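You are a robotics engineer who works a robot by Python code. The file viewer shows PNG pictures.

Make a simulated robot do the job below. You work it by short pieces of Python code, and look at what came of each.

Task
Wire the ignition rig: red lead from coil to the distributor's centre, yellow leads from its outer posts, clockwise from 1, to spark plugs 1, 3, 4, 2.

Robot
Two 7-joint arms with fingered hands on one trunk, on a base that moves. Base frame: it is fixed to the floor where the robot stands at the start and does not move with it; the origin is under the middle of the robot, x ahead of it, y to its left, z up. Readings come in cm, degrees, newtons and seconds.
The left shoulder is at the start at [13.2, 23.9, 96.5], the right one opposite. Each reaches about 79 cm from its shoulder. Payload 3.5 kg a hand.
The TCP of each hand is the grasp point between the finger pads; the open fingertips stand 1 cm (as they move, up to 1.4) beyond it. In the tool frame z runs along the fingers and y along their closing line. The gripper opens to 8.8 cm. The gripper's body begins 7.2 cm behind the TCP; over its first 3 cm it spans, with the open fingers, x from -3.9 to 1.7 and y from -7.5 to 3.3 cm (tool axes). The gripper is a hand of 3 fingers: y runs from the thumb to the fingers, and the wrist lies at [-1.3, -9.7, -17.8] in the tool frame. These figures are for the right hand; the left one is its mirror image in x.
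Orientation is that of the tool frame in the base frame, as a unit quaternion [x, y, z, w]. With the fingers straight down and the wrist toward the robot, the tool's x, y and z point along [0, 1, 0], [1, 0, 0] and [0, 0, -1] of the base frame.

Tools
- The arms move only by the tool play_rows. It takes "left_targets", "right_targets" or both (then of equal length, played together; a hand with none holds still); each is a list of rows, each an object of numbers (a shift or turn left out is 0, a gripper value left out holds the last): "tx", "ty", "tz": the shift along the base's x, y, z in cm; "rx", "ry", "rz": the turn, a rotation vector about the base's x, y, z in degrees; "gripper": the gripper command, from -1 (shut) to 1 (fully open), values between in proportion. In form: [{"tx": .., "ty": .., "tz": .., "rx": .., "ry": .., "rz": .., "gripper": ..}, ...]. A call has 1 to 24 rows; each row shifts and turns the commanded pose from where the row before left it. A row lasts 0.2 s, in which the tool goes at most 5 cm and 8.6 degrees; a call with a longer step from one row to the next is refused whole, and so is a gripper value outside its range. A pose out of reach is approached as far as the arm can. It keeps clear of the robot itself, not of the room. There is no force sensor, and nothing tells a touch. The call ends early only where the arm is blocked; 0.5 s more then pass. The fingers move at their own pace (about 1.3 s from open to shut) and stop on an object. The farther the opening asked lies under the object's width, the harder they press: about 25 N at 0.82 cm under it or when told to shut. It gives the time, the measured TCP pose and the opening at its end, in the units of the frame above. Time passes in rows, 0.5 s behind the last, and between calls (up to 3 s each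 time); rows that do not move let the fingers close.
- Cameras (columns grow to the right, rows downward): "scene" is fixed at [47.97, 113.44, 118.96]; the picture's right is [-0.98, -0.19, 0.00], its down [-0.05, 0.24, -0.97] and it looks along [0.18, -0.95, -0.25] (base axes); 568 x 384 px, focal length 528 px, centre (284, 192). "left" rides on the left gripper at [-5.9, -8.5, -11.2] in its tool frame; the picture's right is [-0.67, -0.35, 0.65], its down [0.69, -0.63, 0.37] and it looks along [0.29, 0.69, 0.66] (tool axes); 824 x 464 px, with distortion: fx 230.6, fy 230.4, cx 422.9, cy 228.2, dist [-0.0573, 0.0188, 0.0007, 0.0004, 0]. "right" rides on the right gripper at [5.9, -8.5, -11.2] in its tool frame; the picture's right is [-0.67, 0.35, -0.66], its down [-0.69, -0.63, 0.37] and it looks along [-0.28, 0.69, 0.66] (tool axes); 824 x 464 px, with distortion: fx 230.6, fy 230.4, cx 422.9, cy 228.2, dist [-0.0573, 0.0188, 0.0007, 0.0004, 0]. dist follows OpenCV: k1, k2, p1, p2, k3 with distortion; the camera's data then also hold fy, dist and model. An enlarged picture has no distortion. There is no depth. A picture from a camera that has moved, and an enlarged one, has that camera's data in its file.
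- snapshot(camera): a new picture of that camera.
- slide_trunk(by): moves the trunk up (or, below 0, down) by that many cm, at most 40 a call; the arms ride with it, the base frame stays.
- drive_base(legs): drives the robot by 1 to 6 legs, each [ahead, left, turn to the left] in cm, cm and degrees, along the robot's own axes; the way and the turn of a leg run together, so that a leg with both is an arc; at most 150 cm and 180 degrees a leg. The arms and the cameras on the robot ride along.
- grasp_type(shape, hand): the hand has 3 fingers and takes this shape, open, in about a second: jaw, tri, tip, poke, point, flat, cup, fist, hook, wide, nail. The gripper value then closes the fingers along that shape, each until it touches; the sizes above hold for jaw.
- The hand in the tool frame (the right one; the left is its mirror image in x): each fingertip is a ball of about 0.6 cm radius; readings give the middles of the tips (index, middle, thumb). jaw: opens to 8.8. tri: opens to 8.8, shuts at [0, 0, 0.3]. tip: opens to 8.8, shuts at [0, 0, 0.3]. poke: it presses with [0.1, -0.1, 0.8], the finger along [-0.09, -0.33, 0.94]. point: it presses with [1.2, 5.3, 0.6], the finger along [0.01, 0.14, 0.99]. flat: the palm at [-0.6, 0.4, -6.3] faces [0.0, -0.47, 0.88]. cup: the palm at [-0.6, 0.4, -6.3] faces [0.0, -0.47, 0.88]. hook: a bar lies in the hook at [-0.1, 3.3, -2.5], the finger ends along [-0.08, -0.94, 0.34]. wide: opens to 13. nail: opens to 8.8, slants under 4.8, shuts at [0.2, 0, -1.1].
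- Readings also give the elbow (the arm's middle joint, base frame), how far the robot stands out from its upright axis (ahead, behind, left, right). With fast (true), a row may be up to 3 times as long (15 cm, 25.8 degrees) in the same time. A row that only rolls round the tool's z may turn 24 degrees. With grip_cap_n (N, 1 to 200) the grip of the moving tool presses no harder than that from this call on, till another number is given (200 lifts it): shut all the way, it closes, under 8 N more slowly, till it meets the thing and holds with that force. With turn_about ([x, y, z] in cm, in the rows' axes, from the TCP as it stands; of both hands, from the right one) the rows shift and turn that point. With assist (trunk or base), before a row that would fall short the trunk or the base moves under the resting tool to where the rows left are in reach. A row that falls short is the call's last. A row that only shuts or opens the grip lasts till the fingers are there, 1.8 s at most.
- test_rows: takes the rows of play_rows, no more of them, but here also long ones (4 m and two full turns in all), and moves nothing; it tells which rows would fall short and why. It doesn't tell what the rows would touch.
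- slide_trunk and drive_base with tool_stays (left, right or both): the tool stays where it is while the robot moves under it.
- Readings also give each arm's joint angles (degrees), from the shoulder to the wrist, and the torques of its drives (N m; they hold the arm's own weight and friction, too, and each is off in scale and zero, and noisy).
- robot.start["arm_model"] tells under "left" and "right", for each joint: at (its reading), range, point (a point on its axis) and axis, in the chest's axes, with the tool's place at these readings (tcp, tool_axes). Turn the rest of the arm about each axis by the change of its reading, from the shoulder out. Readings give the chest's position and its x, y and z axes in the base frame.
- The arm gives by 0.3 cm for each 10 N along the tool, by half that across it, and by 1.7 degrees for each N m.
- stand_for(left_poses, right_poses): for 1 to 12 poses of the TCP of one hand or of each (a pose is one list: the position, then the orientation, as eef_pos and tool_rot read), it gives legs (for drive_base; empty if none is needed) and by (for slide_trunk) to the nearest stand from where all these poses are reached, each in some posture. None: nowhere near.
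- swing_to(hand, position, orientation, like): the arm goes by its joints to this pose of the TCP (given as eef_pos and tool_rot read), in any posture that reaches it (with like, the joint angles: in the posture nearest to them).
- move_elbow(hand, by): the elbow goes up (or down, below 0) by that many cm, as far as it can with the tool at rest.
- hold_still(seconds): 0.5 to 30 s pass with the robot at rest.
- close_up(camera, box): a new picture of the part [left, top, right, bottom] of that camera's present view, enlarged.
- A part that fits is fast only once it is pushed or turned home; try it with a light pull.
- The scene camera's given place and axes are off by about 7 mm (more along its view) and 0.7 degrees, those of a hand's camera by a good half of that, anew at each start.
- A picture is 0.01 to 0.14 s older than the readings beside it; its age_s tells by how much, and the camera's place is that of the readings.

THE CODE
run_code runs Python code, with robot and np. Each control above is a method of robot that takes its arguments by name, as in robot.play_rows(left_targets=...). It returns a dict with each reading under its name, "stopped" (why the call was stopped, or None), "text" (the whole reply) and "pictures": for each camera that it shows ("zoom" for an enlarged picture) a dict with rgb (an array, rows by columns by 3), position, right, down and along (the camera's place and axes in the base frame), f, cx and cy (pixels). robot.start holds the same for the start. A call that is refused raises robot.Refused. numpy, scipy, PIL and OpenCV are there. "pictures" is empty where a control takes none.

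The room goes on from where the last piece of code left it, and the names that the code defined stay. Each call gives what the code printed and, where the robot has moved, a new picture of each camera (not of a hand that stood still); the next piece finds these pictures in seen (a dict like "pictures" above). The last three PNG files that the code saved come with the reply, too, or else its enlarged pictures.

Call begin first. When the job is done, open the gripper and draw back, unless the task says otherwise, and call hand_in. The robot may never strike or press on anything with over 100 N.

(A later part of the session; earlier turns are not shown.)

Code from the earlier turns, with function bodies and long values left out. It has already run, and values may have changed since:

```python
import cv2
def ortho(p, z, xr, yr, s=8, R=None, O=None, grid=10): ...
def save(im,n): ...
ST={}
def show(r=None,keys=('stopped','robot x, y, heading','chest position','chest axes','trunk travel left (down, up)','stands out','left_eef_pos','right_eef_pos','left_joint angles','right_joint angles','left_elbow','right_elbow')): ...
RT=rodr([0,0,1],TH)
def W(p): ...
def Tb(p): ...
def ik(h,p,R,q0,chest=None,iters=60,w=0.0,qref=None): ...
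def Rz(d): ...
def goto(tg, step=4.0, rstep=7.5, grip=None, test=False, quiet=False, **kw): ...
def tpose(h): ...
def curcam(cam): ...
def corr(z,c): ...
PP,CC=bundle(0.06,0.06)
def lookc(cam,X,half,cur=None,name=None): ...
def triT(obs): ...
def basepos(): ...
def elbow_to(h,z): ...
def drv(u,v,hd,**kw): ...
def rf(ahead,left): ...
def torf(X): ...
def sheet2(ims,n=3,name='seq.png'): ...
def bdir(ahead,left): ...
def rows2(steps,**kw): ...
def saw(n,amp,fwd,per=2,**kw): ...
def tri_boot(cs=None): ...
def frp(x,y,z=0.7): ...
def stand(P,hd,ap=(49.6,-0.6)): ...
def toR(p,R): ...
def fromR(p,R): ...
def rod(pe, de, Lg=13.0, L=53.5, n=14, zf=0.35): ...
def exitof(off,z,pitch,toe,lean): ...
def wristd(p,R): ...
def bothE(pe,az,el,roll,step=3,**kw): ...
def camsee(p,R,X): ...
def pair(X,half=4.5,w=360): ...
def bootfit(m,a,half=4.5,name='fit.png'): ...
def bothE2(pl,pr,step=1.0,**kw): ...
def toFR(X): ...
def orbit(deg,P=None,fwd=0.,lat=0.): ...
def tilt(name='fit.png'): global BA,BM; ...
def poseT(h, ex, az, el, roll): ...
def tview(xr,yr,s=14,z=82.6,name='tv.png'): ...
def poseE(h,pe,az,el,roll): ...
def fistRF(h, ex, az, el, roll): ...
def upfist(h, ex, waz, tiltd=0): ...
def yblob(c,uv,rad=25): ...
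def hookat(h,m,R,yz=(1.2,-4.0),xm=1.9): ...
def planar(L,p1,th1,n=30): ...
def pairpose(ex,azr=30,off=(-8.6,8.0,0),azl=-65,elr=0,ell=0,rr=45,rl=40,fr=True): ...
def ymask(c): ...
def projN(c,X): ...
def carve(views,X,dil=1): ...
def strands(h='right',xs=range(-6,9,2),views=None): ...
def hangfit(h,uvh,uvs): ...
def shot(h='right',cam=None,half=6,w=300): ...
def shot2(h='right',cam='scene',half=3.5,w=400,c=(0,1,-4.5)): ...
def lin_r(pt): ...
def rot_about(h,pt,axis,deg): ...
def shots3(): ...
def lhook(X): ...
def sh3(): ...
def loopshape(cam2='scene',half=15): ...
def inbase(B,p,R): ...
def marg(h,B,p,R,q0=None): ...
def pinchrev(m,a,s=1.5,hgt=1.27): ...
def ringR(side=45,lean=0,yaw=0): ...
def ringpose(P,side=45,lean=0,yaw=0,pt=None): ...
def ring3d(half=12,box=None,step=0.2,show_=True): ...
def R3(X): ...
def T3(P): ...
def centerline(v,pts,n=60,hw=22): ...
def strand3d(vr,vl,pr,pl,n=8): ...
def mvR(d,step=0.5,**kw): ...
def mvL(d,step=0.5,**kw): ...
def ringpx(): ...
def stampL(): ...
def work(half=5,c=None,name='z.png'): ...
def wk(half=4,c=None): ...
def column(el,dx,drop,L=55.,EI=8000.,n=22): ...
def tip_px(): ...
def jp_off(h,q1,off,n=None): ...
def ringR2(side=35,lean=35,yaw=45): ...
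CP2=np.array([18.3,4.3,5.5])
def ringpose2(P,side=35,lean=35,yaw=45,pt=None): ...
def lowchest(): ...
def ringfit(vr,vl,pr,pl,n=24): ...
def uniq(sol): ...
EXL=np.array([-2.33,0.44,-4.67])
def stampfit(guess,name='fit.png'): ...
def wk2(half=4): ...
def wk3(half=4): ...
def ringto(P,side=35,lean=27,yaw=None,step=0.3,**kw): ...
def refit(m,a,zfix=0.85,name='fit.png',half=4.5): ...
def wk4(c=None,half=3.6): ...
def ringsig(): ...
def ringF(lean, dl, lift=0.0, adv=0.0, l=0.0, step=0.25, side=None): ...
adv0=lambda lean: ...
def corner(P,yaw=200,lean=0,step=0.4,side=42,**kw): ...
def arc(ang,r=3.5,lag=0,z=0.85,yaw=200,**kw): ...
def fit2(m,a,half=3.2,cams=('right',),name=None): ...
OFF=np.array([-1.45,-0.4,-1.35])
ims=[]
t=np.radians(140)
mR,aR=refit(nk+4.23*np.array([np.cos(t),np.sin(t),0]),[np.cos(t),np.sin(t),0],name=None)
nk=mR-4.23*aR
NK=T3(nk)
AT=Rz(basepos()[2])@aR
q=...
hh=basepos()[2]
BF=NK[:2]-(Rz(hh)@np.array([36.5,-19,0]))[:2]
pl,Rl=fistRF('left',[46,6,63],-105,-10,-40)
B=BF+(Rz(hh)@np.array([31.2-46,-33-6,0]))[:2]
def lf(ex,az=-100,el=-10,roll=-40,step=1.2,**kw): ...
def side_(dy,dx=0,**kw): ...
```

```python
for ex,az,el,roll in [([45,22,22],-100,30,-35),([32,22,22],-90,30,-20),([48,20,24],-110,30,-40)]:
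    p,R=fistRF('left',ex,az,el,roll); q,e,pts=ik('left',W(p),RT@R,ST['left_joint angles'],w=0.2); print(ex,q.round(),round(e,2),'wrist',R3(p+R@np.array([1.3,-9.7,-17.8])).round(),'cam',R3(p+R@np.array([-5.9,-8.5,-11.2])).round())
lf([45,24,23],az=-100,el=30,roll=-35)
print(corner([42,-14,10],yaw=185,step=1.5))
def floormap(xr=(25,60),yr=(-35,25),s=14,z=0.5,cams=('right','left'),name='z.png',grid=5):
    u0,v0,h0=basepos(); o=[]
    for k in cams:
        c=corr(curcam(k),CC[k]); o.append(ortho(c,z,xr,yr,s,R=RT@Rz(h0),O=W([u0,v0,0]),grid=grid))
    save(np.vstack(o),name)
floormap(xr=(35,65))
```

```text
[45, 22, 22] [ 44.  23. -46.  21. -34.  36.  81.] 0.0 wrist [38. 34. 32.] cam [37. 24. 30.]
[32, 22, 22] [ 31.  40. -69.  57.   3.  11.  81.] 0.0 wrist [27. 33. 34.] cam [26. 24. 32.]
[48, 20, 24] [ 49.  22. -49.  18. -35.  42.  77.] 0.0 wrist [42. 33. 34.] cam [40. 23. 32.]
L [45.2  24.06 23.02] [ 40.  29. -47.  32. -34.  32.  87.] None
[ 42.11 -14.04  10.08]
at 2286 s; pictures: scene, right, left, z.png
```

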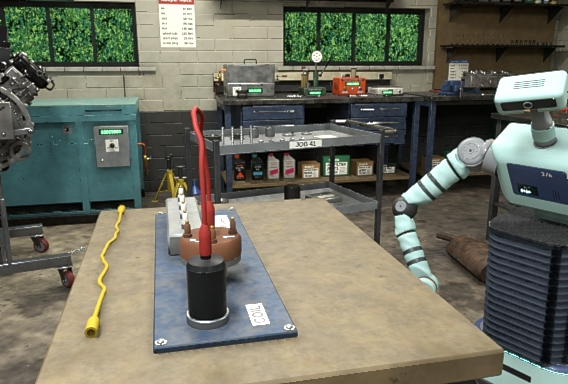

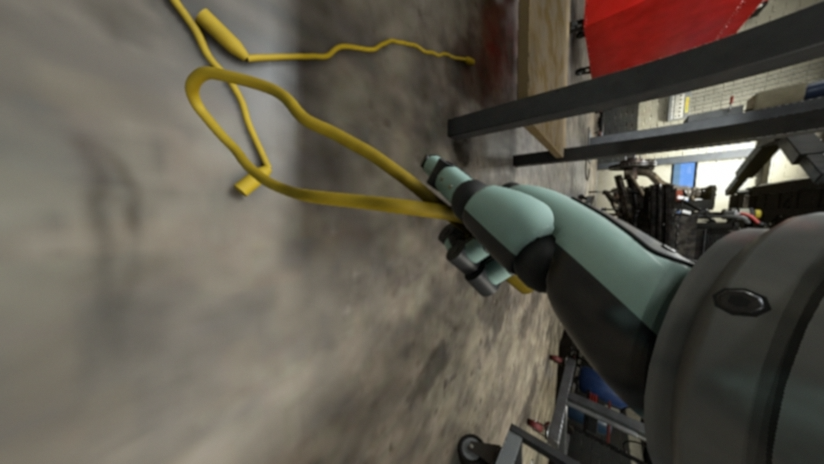

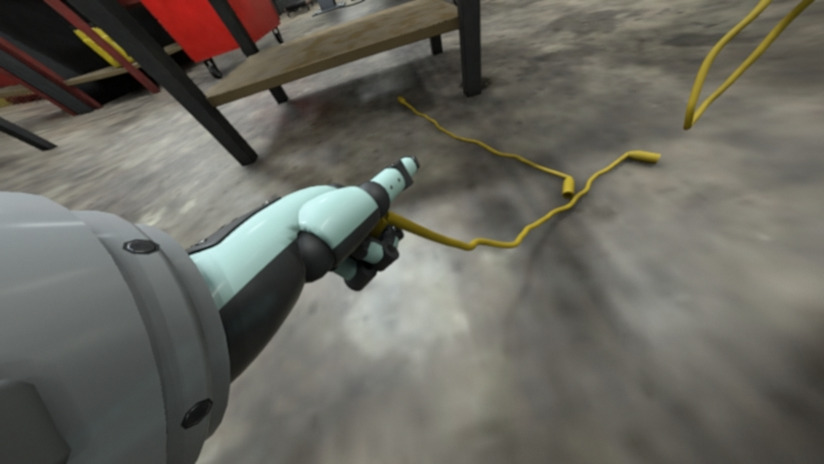

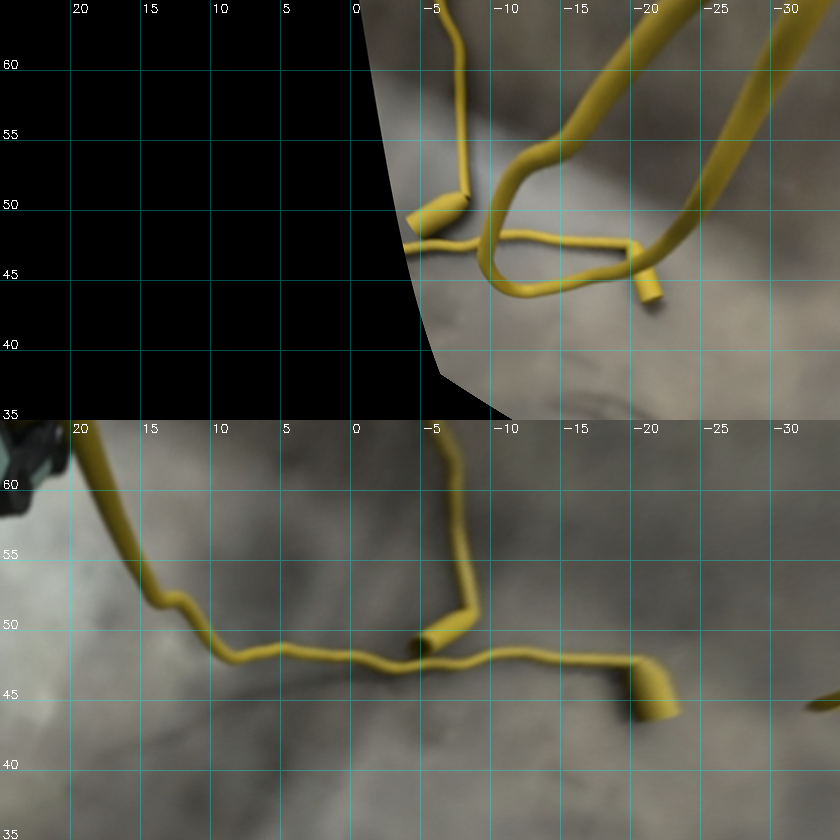

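```python
lf([45,24,24],az=-95,el=25,roll=-25)
r=drv(BF[0],BF[1],hh,tool_stays='left'); print(r['text'][:400])
p,R=tpose('left'); print(R3(p+R@EXL),ST['left_joint angles'])
print(corner([36,-20,6],yaw=185,step=1.2))
floormap(xr=(24,50),yr=(-40,20))
```

```text
L [44.88 24.   23.97] [ 44.  40. -65.  50. -42.  14. 123.] None
base [-32.7 -45.5  24.5] None
time_s: 2291.4
left_eef_pos: [-2.6, -24.49, 19.1]
left_tool_rot: [0.417, 0.872, -0.212, 0.144]
left_gripper_width: 0.0
left_shape: hook
left_fingertips: [[-0.63, -0.52, -5.37], [0.8, -0.27, -5.81], [-4.21, 4.04, -3.47]]
left_joint angles: [34.2, 38.6, -77.8, 73.4, -35.8, -18.4, 132.9]
left_joint torques: [1.48, 2.07, 2.45, 2.99, -0.1, 0.09, 0.0]
left_elbow: [-26.6, -12.98, 60.26]
right_eef_pos: [4
[30.37 12.96 24.04] [34.2, 38.6, -77.8, 73.4, -35.8, -18.4, 132.9]
[ 36.01 -20.06   6.1 ]
at 2294 s; pictures: scene, right, left, z.png
```

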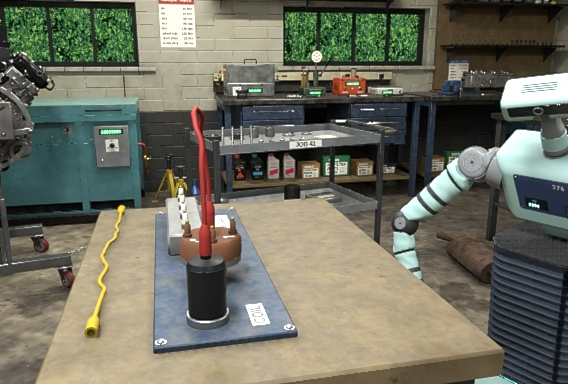

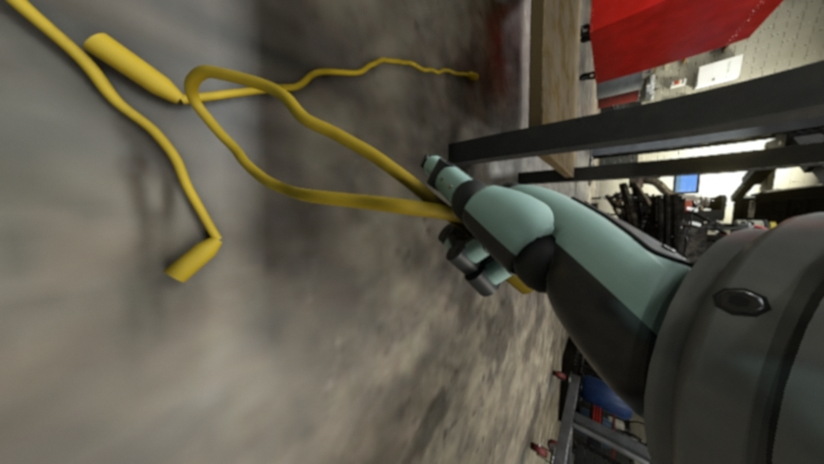

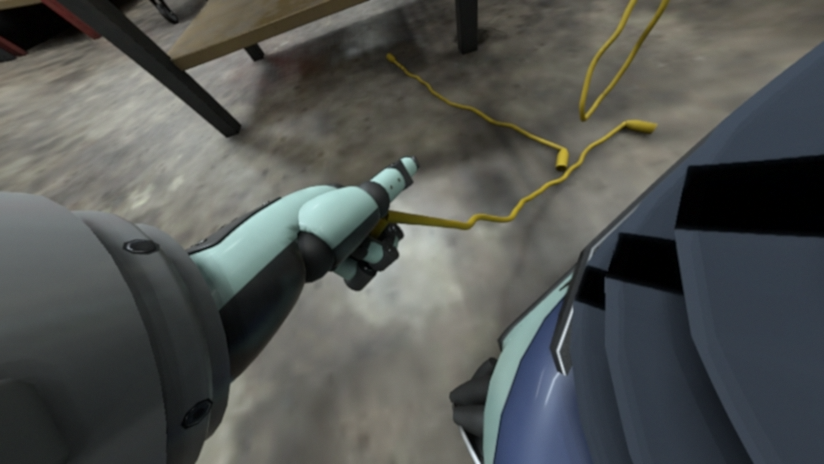

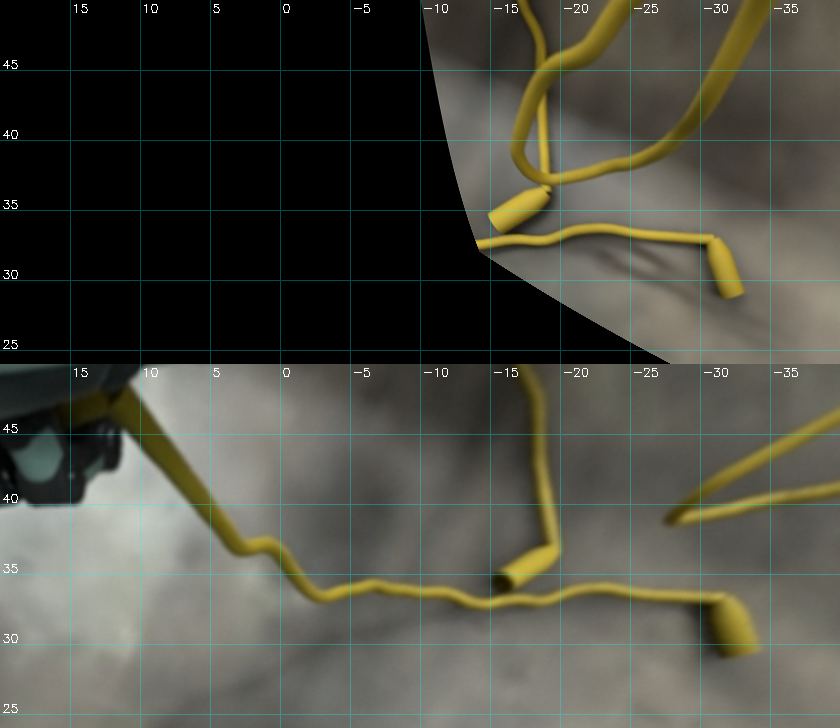

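```python
def wk5(c,half=3.6):
    c=T3(c); a=lookc('right',c,half); b=lookc('left',c,half)
    ims.append(cv2.resize(np.hstack([a['rgb'][:,80:720],b['rgb'][:,120:700]]),None,fx=0.66,fy=0.66,interpolation=cv2.INTER_AREA)); return a,b
ims=[]; cc=[34,-17.5,1]
print(corner([34.9,-20.0,3],yaw=180,step=0.7)); robot.hold_still(seconds=1); wk5(cc)
print(corner([34.9,-20.0,0.8],yaw=180)); wk5(cc)
print(corner([32.5,-20.0,0.75],yaw=180)); wk5(cc)
print(corner([30.5,-20.0,0.7],yaw=180)); wk5(cc)
sheet2(ims,2)
```

```text
[ 34.95 -19.96   2.82]
[ 34.89 -19.94   0.8 ]
[ 32.46 -20.03   0.8 ]
[ 30.34 -19.84   0.55]
at 2301 s; pictures: scene, right, seq.png
```

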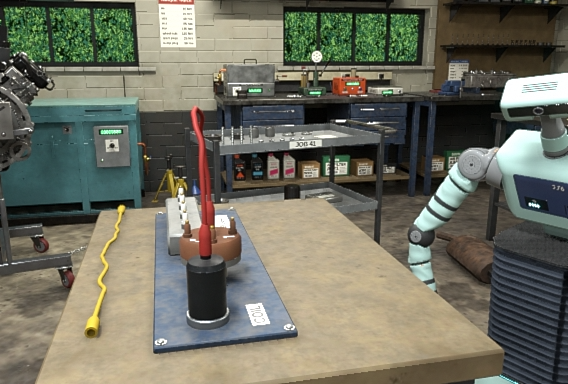

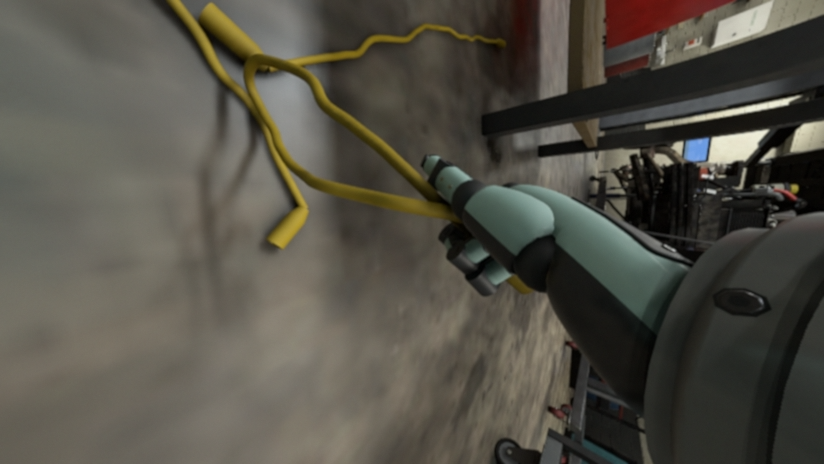

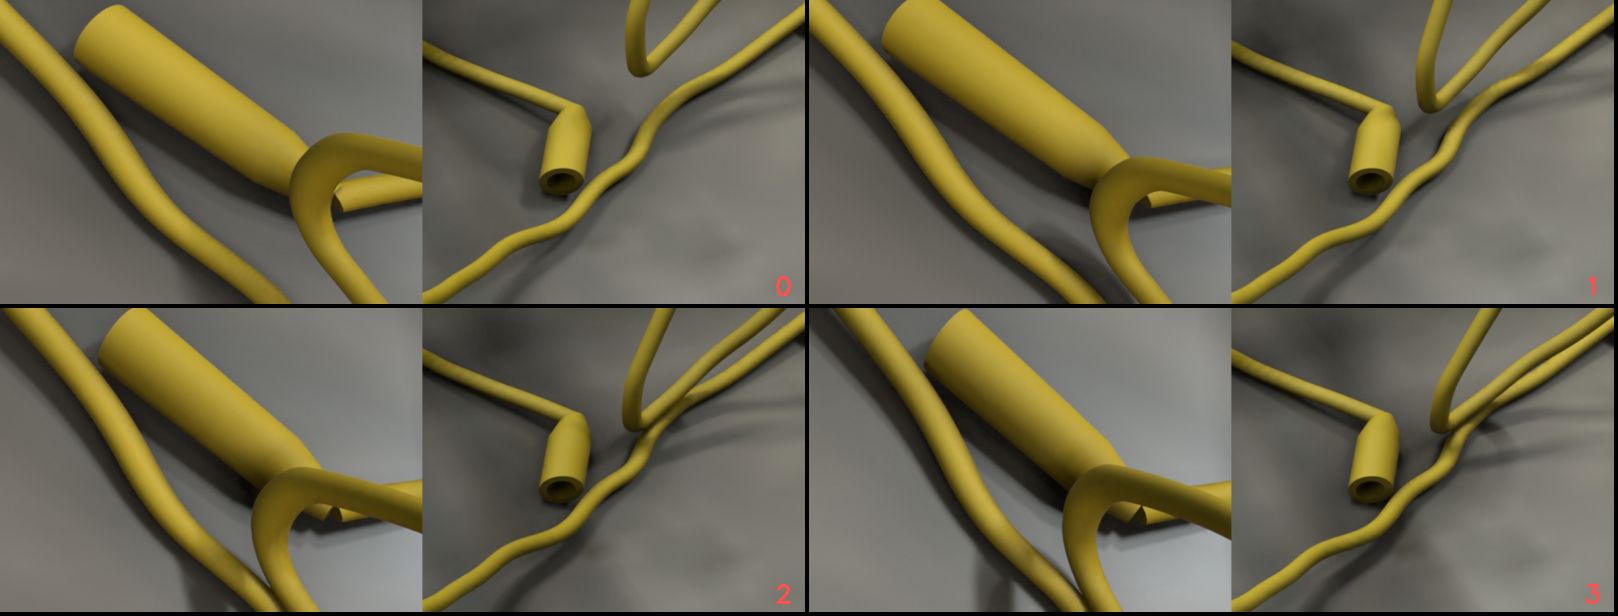

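```python
print(corner([34.5,-20.0,1.0],yaw=180)); print(corner([35.5,-21.0,6],yaw=180,step=0.8))
lf([31,9,32],az=-95,el=25,roll=-25); lf([31,5,38.5],az=-95,el=25,roll=-25)
r=side_(0,-5); robot.hold_still(seconds=1.5)
lf([31,9,32],az=-95,el=25,roll=-25); lf([31,13.5,24],az=-95,el=25,roll=-25)
print(corner([38,-18.0,6],yaw=180,step=0.8))
nk=R3(NK); print(nk)
floormap(xr=(28,50),yr=(-38,0),s=22)
```

```text
[ 34.43 -20.19   1.13]
[ 35.66 -20.89   5.89]
L [30.96  9.05 31.9 ] [ 42.  46. -86.  98. -11. -39. 126.] None
L [31.01  4.98 38.61] [ 45.  46. -86. 113.   4. -56. 124.] None
base [-37.8 -47.5  24.7] None
L [30.99  8.91 31.84] [ 41.  46. -86.  98. -10. -39. 126.] None
L [31.09 13.87 24.16] [ 32.  40. -75.  74. -35. -17. 130.] None
[ 38.02 -18.24   5.87]
[ 41.88 -19.53   0.88]
at 2318 s; pictures: scene, right, left, z.png
```

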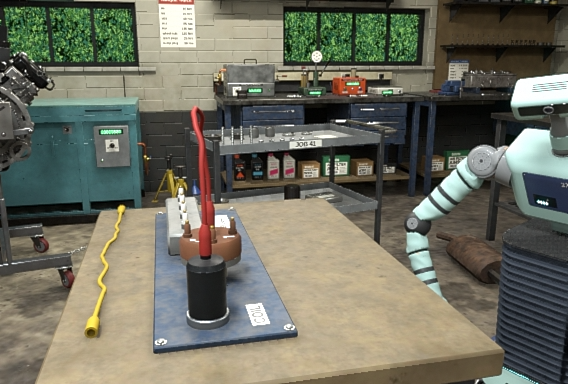

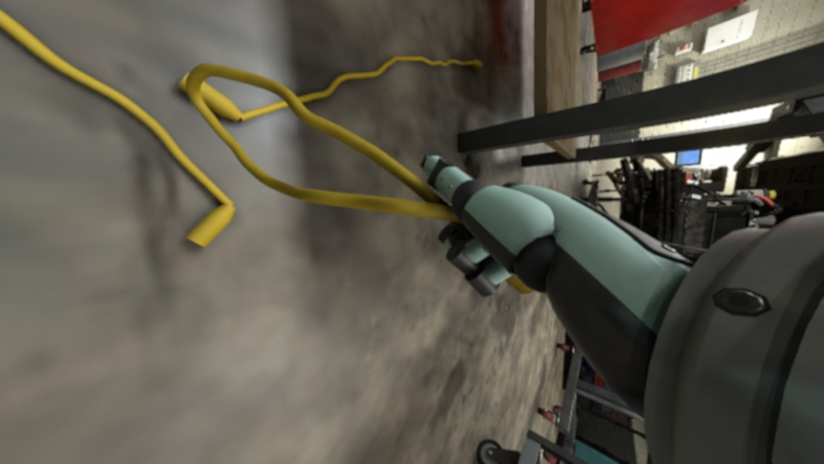

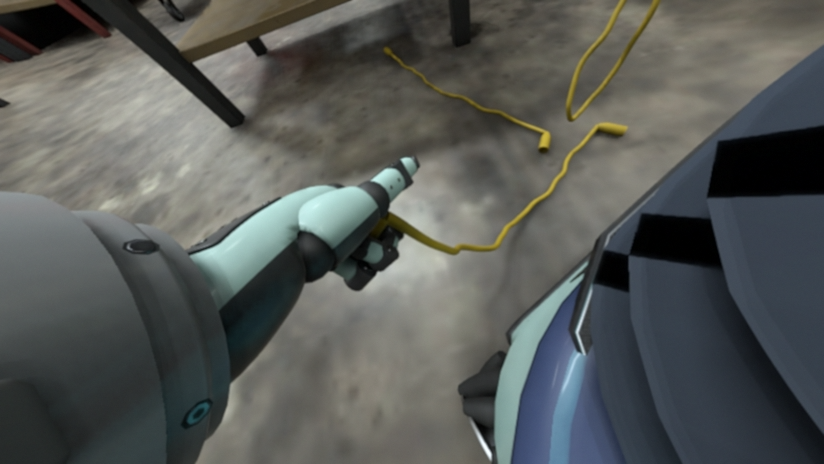

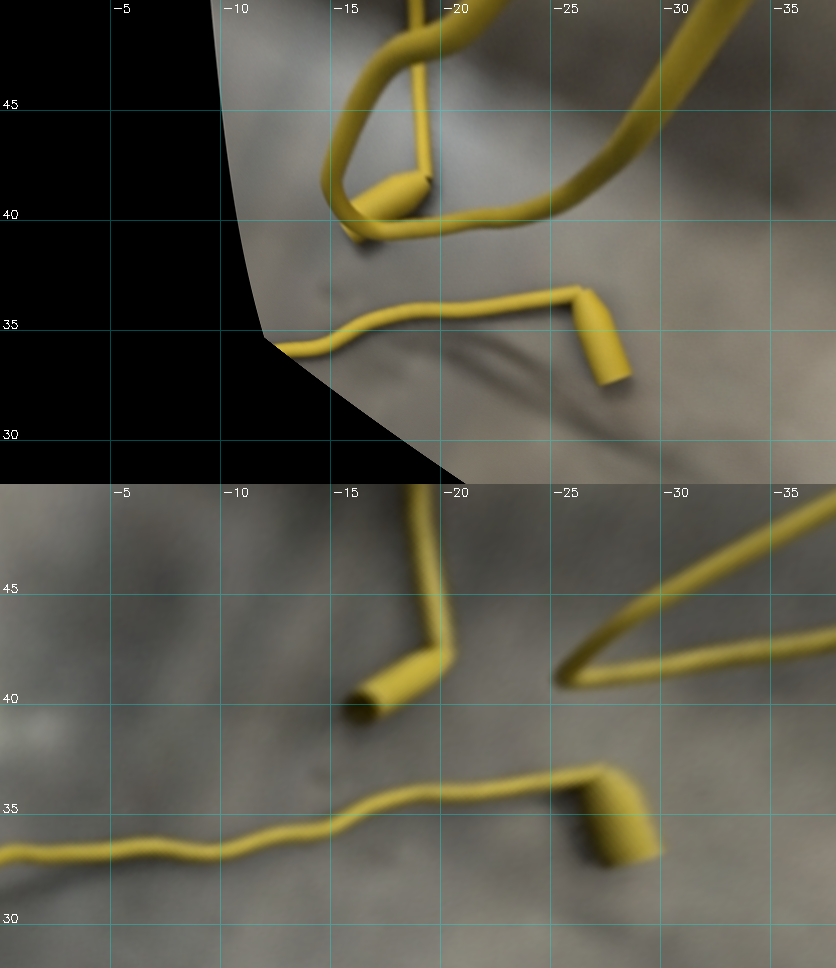

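```python
lf([31,8,30],az=-95,el=25,roll=-25); lf([31,5,34],az=-95,el=25,roll=-25)
r=drv(BF[0],BF[1],hh); robot.hold_still(seconds=1.5)
lf([31,9,28],az=-95,el=25,roll=-25); lf([31,13,21],az=-95,el=20,roll=-25)
nk=R3(NK); print(nk)
print(corner([36,-16.0,5],yaw=180,step=0.8))
t=np.radians(118); mR,aR=refit(nk+4.23*np.array([np.cos(t),np.sin(t),0]),[np.cos(t),np.sin(t),0],name=None); nk=mR-4.23*aR
floormap(xr=(25,42),yr=(-32,-4),s=28)
```

```text
L [30.87  7.89 29.86] [ 40.  42. -85.  92. -12. -37. 126.] None
L [31.14  4.86 34.23] [ 43.  43. -86. 102.  -4. -48. 124.] None
base [-32.4 -46.   24.3] None
L [31.11  9.03 27.93] [ 39.  40. -84.  86. -18. -32. 127.] None
L [31.05 13.06 21.07] [ 35.  33. -78.  65. -32. -20. 128.] None
[ 36.52 -18.39   0.88]
[ 35.89 -16.04   4.81]
mouth [ 34.17 -14.76   0.85] axis [-0.52  0.85 -0.  ] neck [ 36.38 -18.36   0.86]
at 2329 s; pictures: scene, right, left, z.png
```

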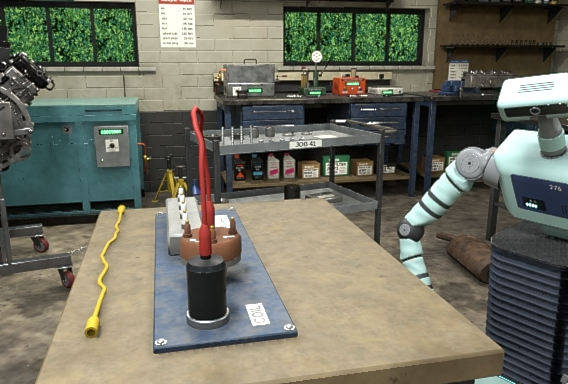

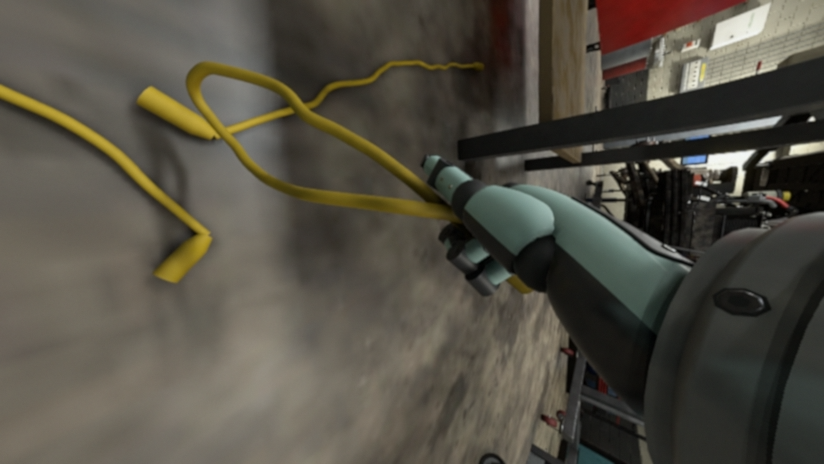

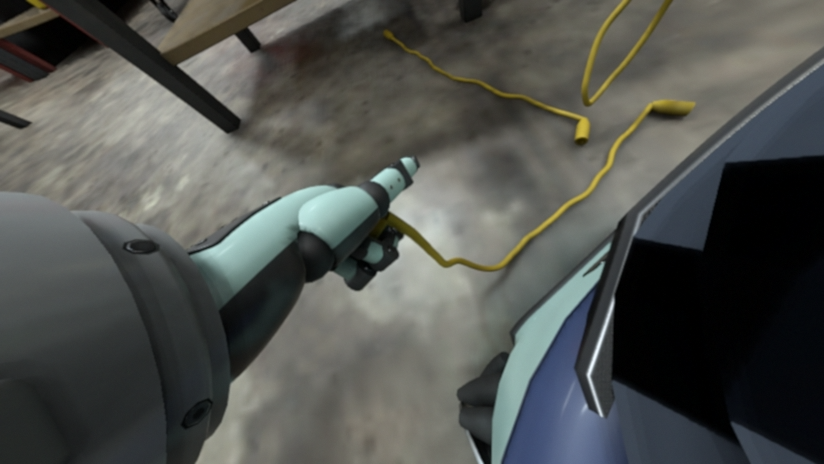

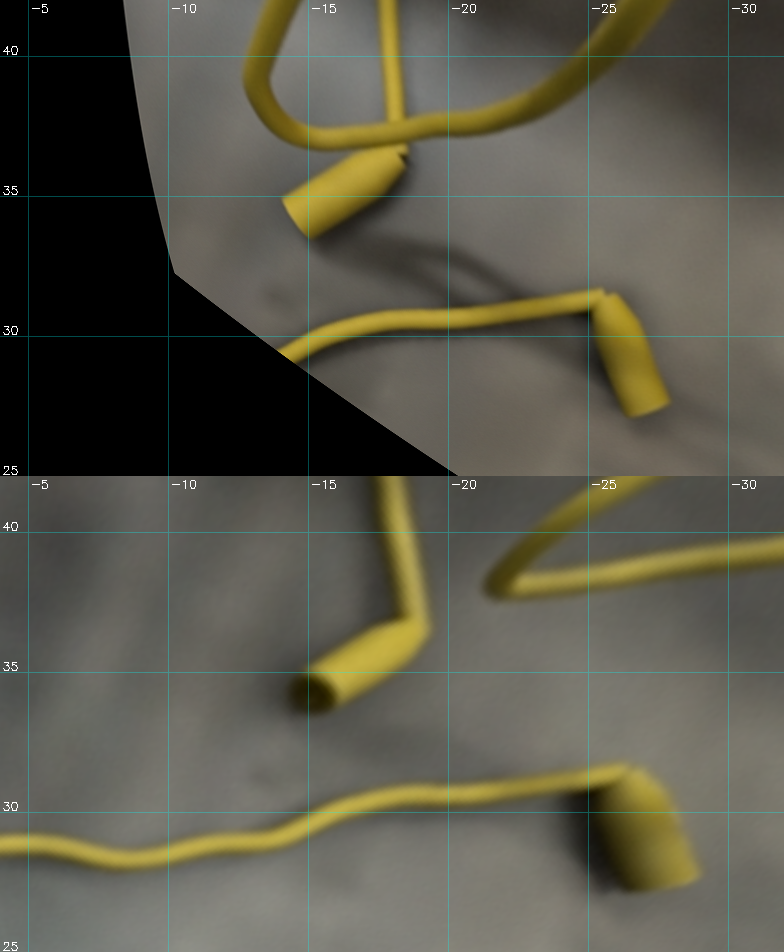

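```python
ims=[]; cc=[33.8,-17,1]
print(arc(95,3.6,0,z=3,yaw=183,step=0.6)); print(arc(95,3.6,0,z=1.1,yaw=183)); wk5(cc)
for ang,yaw in [(112,192),(125,205),(136,215)]:
    print(arc(ang,3.6,0.0,z=1.1,step=0.3,yaw=yaw),ST['stopped']); wk5(cc)
sheet2(ims,2)
```

```text
[ 35.95 -14.38   3.11]
[ 36.18 -15.06   1.12]
[ 35.07 -15.06   0.94] None
[ 34.09 -15.42   1.33] None
[ 34.01 -15.93   0.86] None
at 2338 s; pictures: scene, right, seq.png
```

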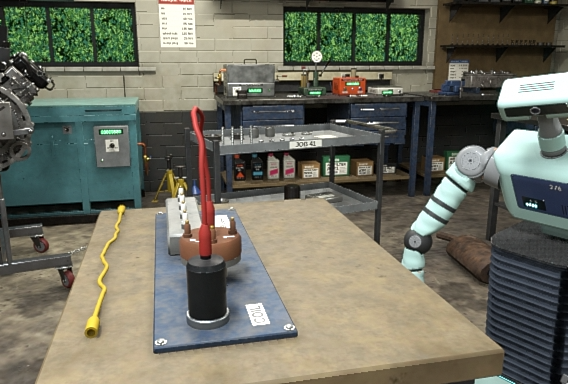

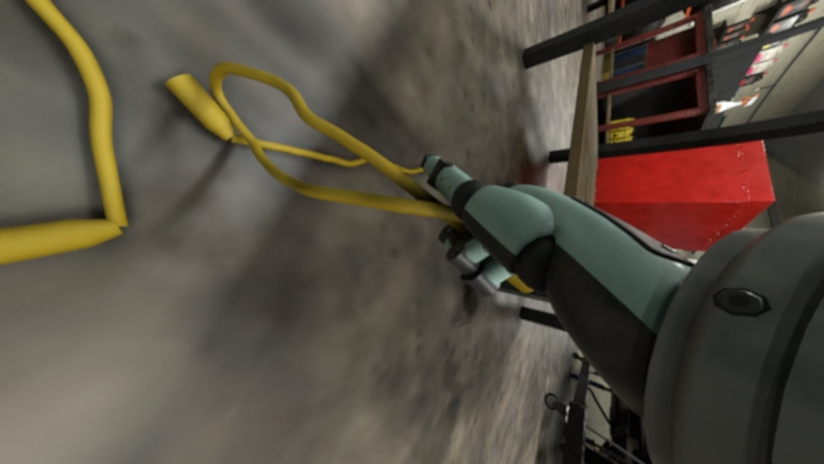

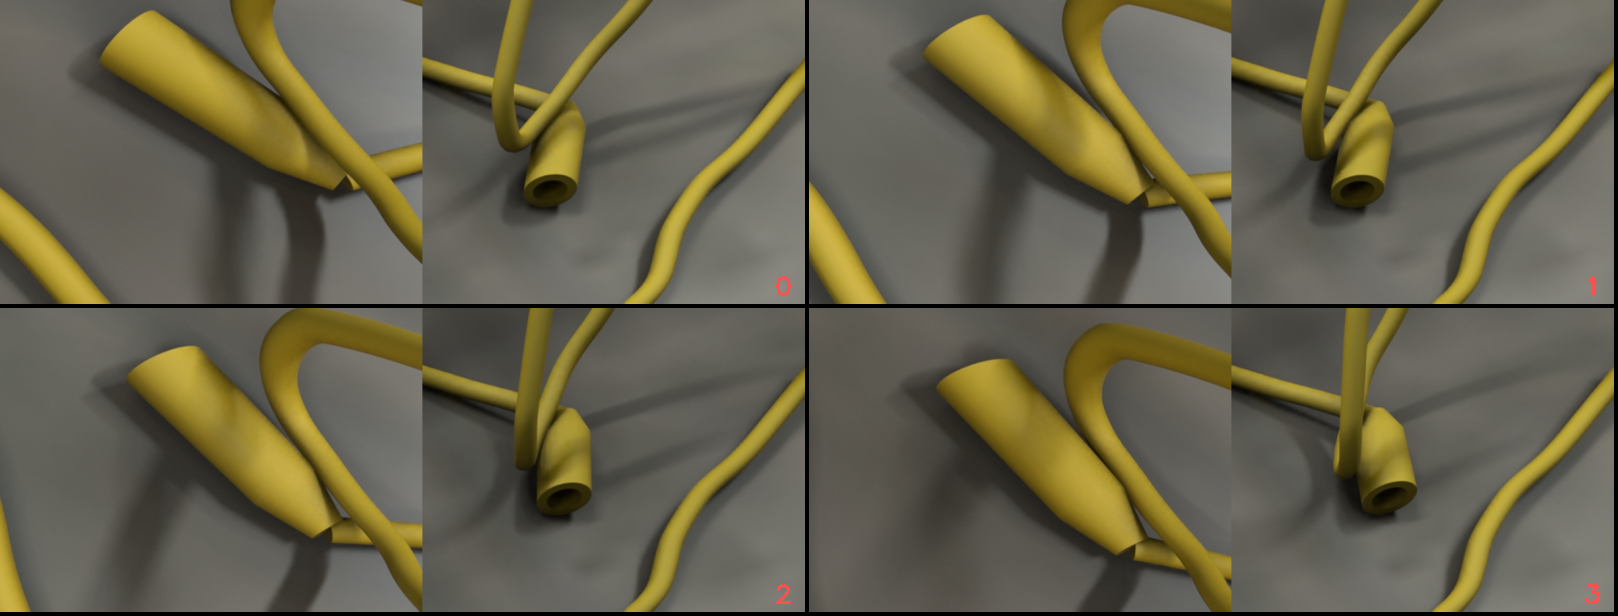

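```python
print(corner([35.5,-15.0,4],yaw=205,step=0.6))
CT=CP2+ringR2(42,0,200).T@OFF; print(CT)
def tip(P,yaw=200,lean=0,side=28,step=0.4,**kw):
    pr,Rr=ringpose2(P,side,lean,yaw,pt=CT); goto({'right':(pr,Rr)},step=step,rstep=3,quiet=True,**kw)
    p,R=tpose('right'); return R3(p+R@CT)
print(tip([35.2,-14.6,3.5],yaw=205),ST['right_joint angles'],ST['stopped']); robot.hold_still(seconds=2)
t=np.radians(135); mR,aR=refit(nk+4.23*np.array([np.cos(t),np.sin(t),0]),[np.cos(t),np.sin(t),0],name=None); nk=mR-4.23*aR
a=lookc('right',T3([35,-15.5,3]),3.5); b=lookc('left',T3([35,-15.5,3]),3.5); save(np.hstack([a['rgb'],b['rgb']]),'z.png')
```

```text
[ 35.38 -14.92   4.18]
[19.18  3.15  6.91]
[ 35.26 -14.55   3.46] [52.9, 34.8, -96.3, 72.1, 3.8, -74.0, 93.6] None
mouth [ 32.6  -16.88   0.86] axis [-0.92  0.39  0.  ] neck [ 36.49 -18.55   0.86]
at 2344 s; pictures: scene, right, z.png
```

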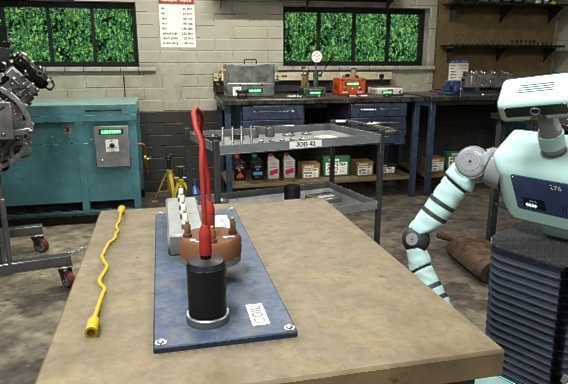

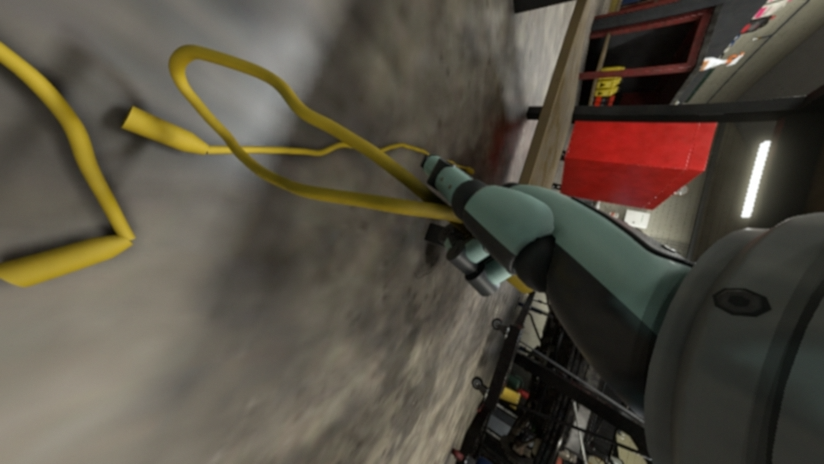

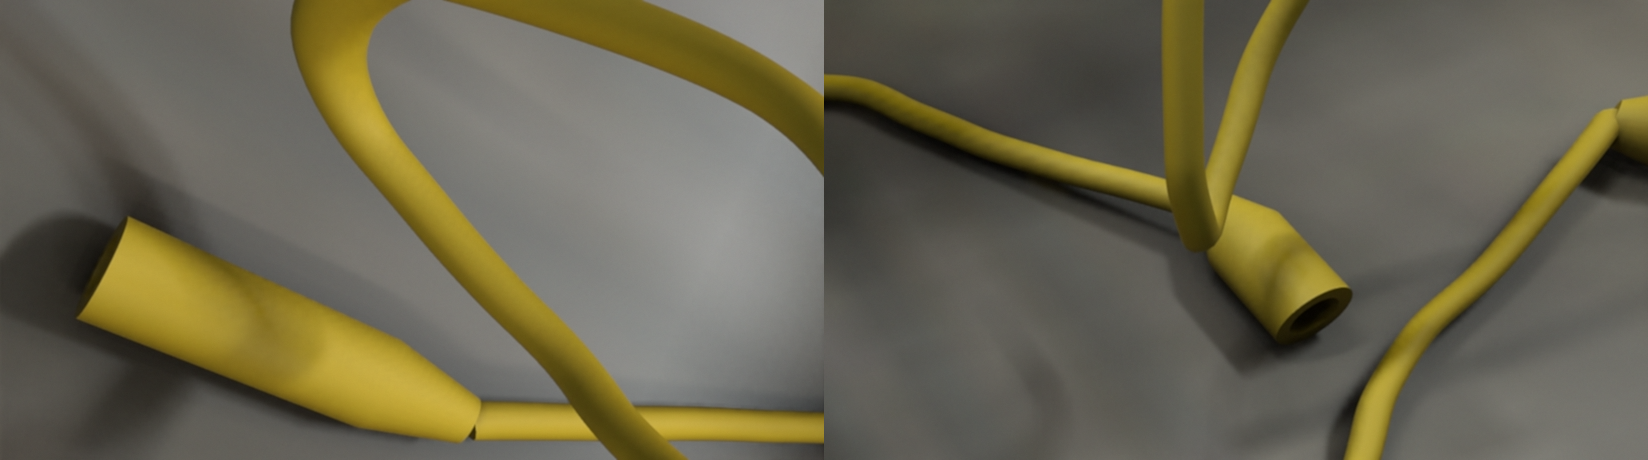

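```python
X,e=triT([(a,(338,85)),(b,(379,230))]); X=R3(X); p,R=tpose('right'); print(X,e,X-R3(p+R@CT))
CT=R.T@(T3(X)-p); print(CT)
ims=[]; cc=[34.6,-17.8,1.3]
PC=np.array([nk[0]+0.85,nk[1]+0.15])
print(tip([PC[0],PC[1],3.0],yaw=182,side=30,step=0.5)); robot.hold_still(seconds=1.5); wk5(cc,3.4)
print(tip([PC[0],PC[1],2.0],yaw=182,side=30)); a,b=wk5(cc,3.4)
sheet2(ims,2); print(ST['right_joint angles'])
```

```text
[ 34.64 -14.03   4.46] [0.07 0.07] [-0.62  0.52  1.01]
[19.25  2.63  5.73]
[ 37.34 -18.67   3.12]
[ 37.33 -18.22   1.99]
[48.1, 33.8, -88.7, 60.6, 9.6, -69.2, 102.6]
at 2351 s; pictures: scene, right, seq.png
```

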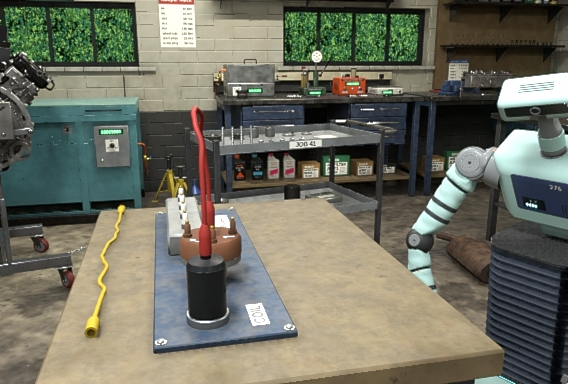

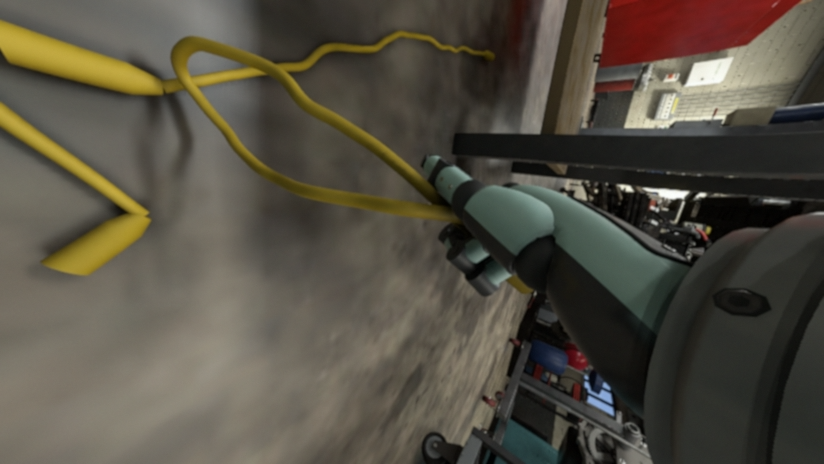

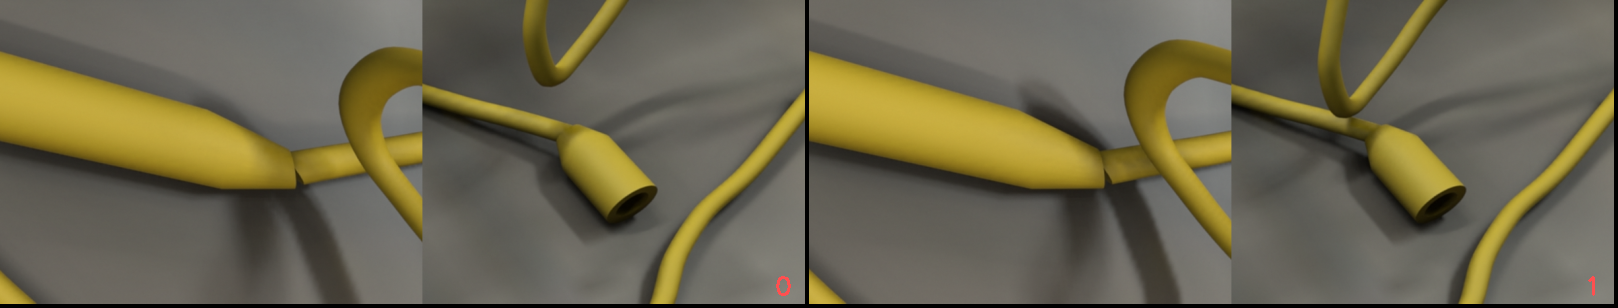

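```python
ims=[]
for zz,dy in [(1.6,-0.35),(1.1,-0.55),(0.6,-0.85),(0.1,-1.2)]:
    print(tip([PC[0]-0.15,PC[1]+dy,zz],yaw=182,side=30,step=0.2)); wk5(cc,3.4)
sheet2(ims,2)
```

```text
[ 37.15 -18.64   1.6 ]
[ 37.03 -18.91   1.14]
[ 37.3  -19.26   0.5 ]
[ 37.34 -19.48   0.08]
at 2355 s; pictures: scene, right, seq.png
```

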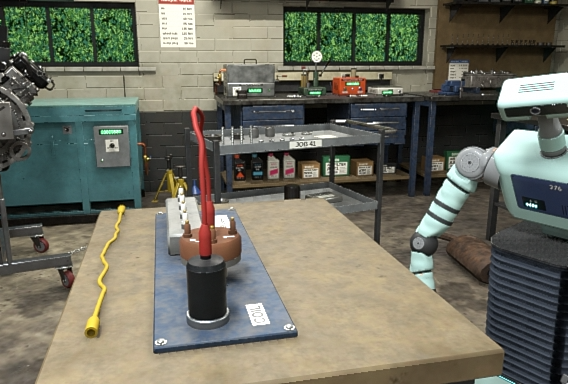

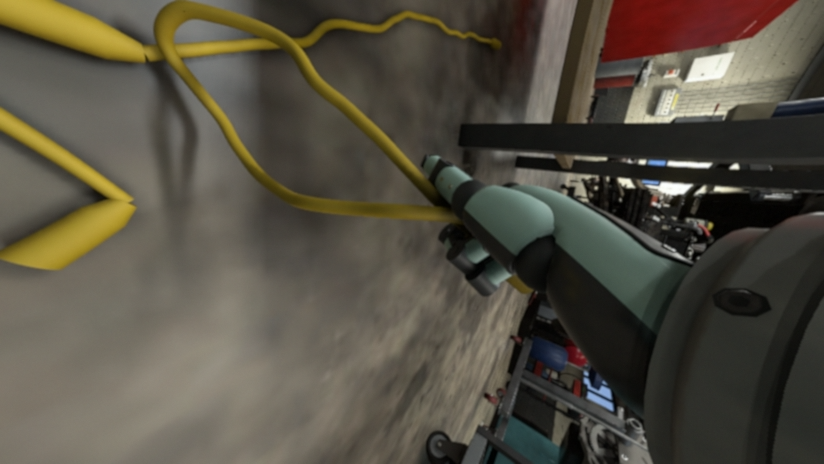

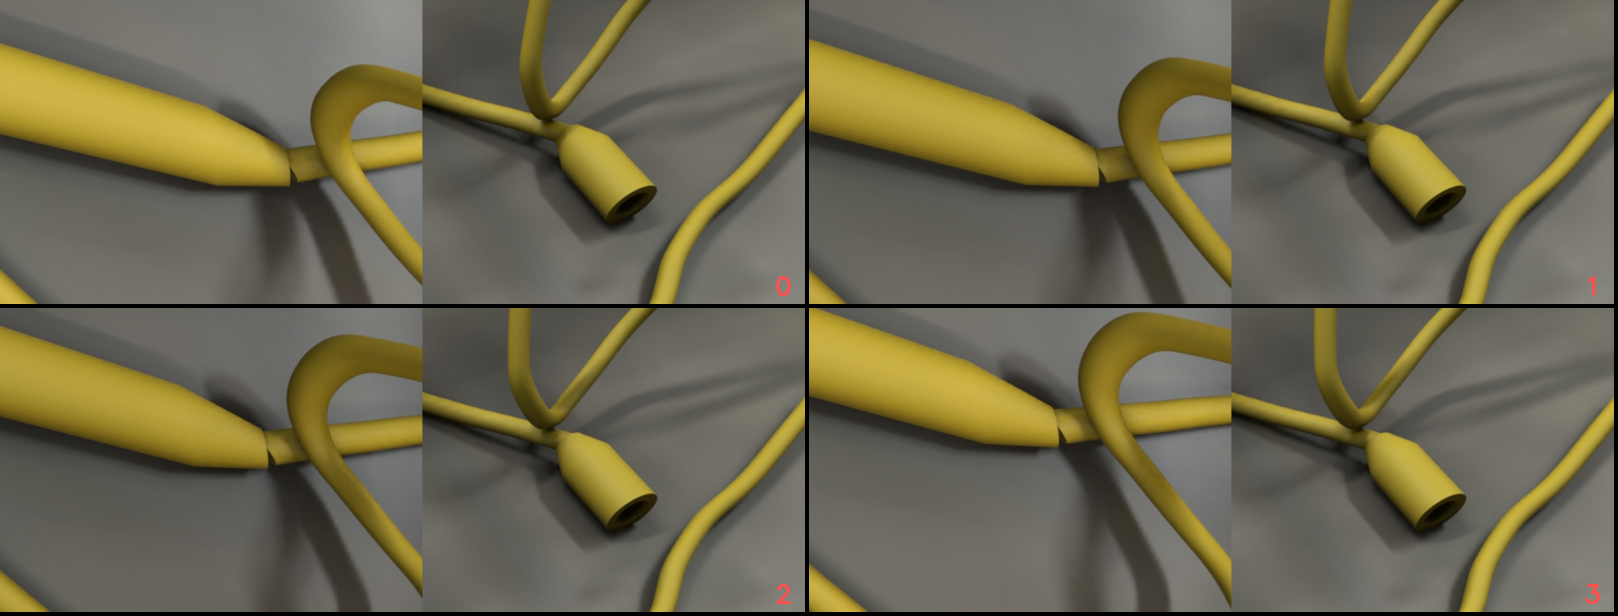

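```python
ims=[]
for zz,dy in [(-0.4,-1.3),(-0.9,-1.4),(-1.4,-1.5),(-1.9,-1.6)]:
    print(tip([PC[0]-0.15,PC[1]+dy,zz],yaw=182,side=30,step=0.2),ST['right_joint angles'][3],ST['stopped']); wk5(cc,3.4)
sheet2(ims,2)
```

```text
[ 37.17 -19.85  -0.32] 49.7 None
[ 36.92 -19.75  -0.95] 45.9 None
[ 37.34 -19.86  -1.43] 42.7 None
[ 37.13 -20.    -1.69] 40.6 None
at 2358 s; pictures: scene, right, seq.png
```

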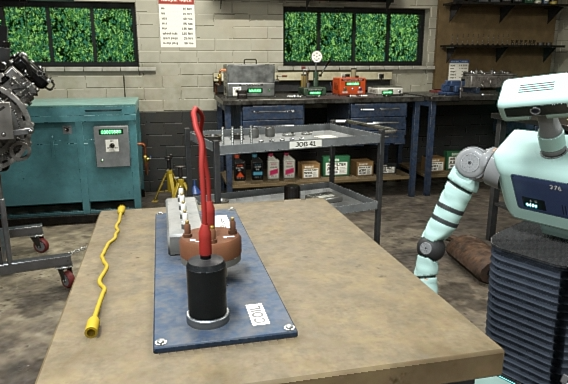

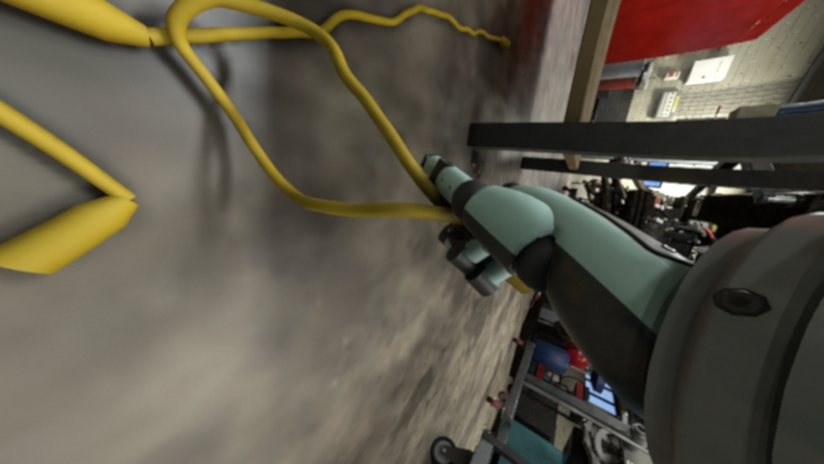

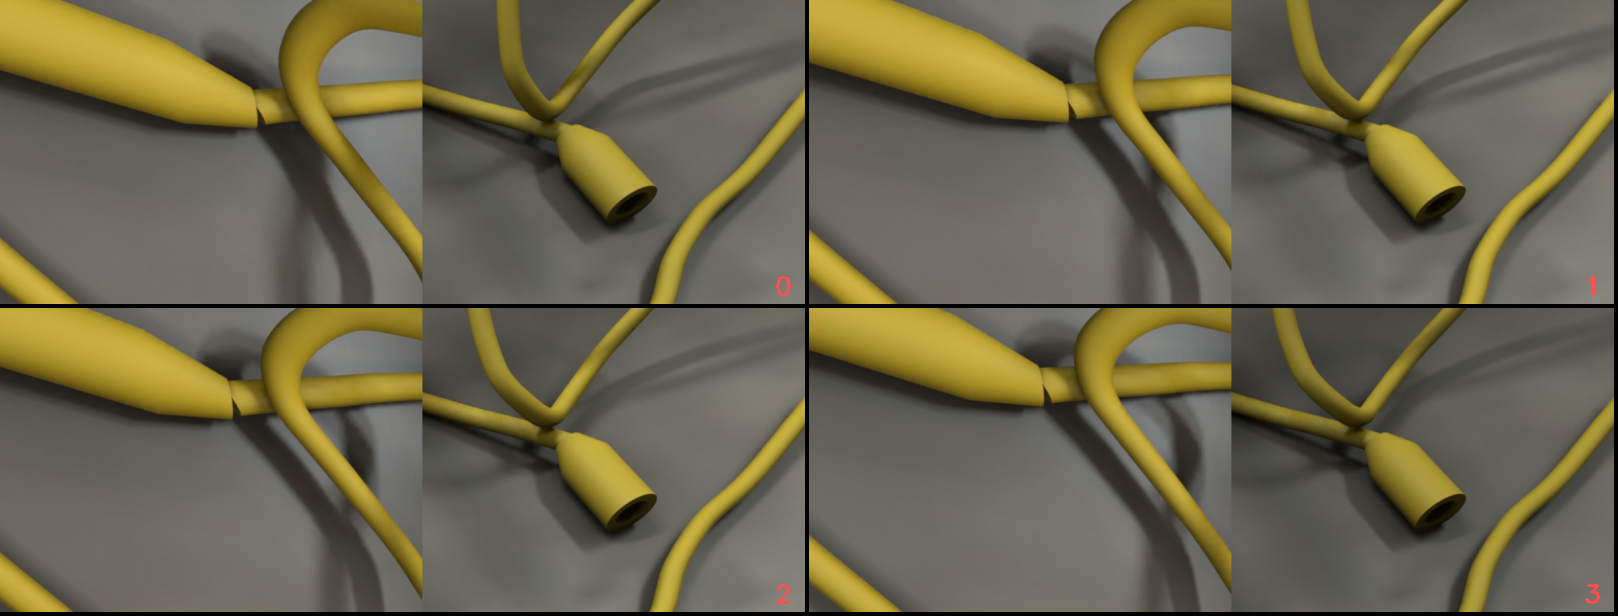

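```python
print(tip([PC[0],PC[1]-0.5,1.0],yaw=182,side=30,step=0.5)); print(tip([PC[0],PC[1]-0.3,3.5],yaw=182,side=30,step=0.5))
def arc2(ang,r=3.5,z=1.0,**kw):
    t=np.radians(ang); return tip([nk[0]+r*np.cos(t),nk[1]+r*np.sin(t),z],**kw)
ims=[]; cc=[34.3,-16.8,1.2]
print(arc2(185,3.5,3.2,yaw=170,side=30,step=0.6)); robot.hold_still(seconds=1); print(arc2(185,3.5,1.1,yaw=170,side=30))
for ang in [165,150,140]:
    print(arc2(ang,3.5,1.1,yaw=165,side=30,step=0.25)); wk5(cc,3.4)
print(arc2(160,3.5,3.2,yaw=175,side=30)); wk5(cc,3.4)
sheet2(ims,2)
```

```text
[ 37.34 -18.95   0.96]
[ 37.62 -18.64   3.45]
[ 32.87 -18.96   2.94]
[ 32.98 -18.6    1.29]
[ 33.02 -17.69   1.13]
[ 33.44 -16.78   1.01]
[ 33.65 -16.39   1.15]
[ 33.36 -17.19   3.12]
at 2372 s; pictures: scene, right, seq.png
```

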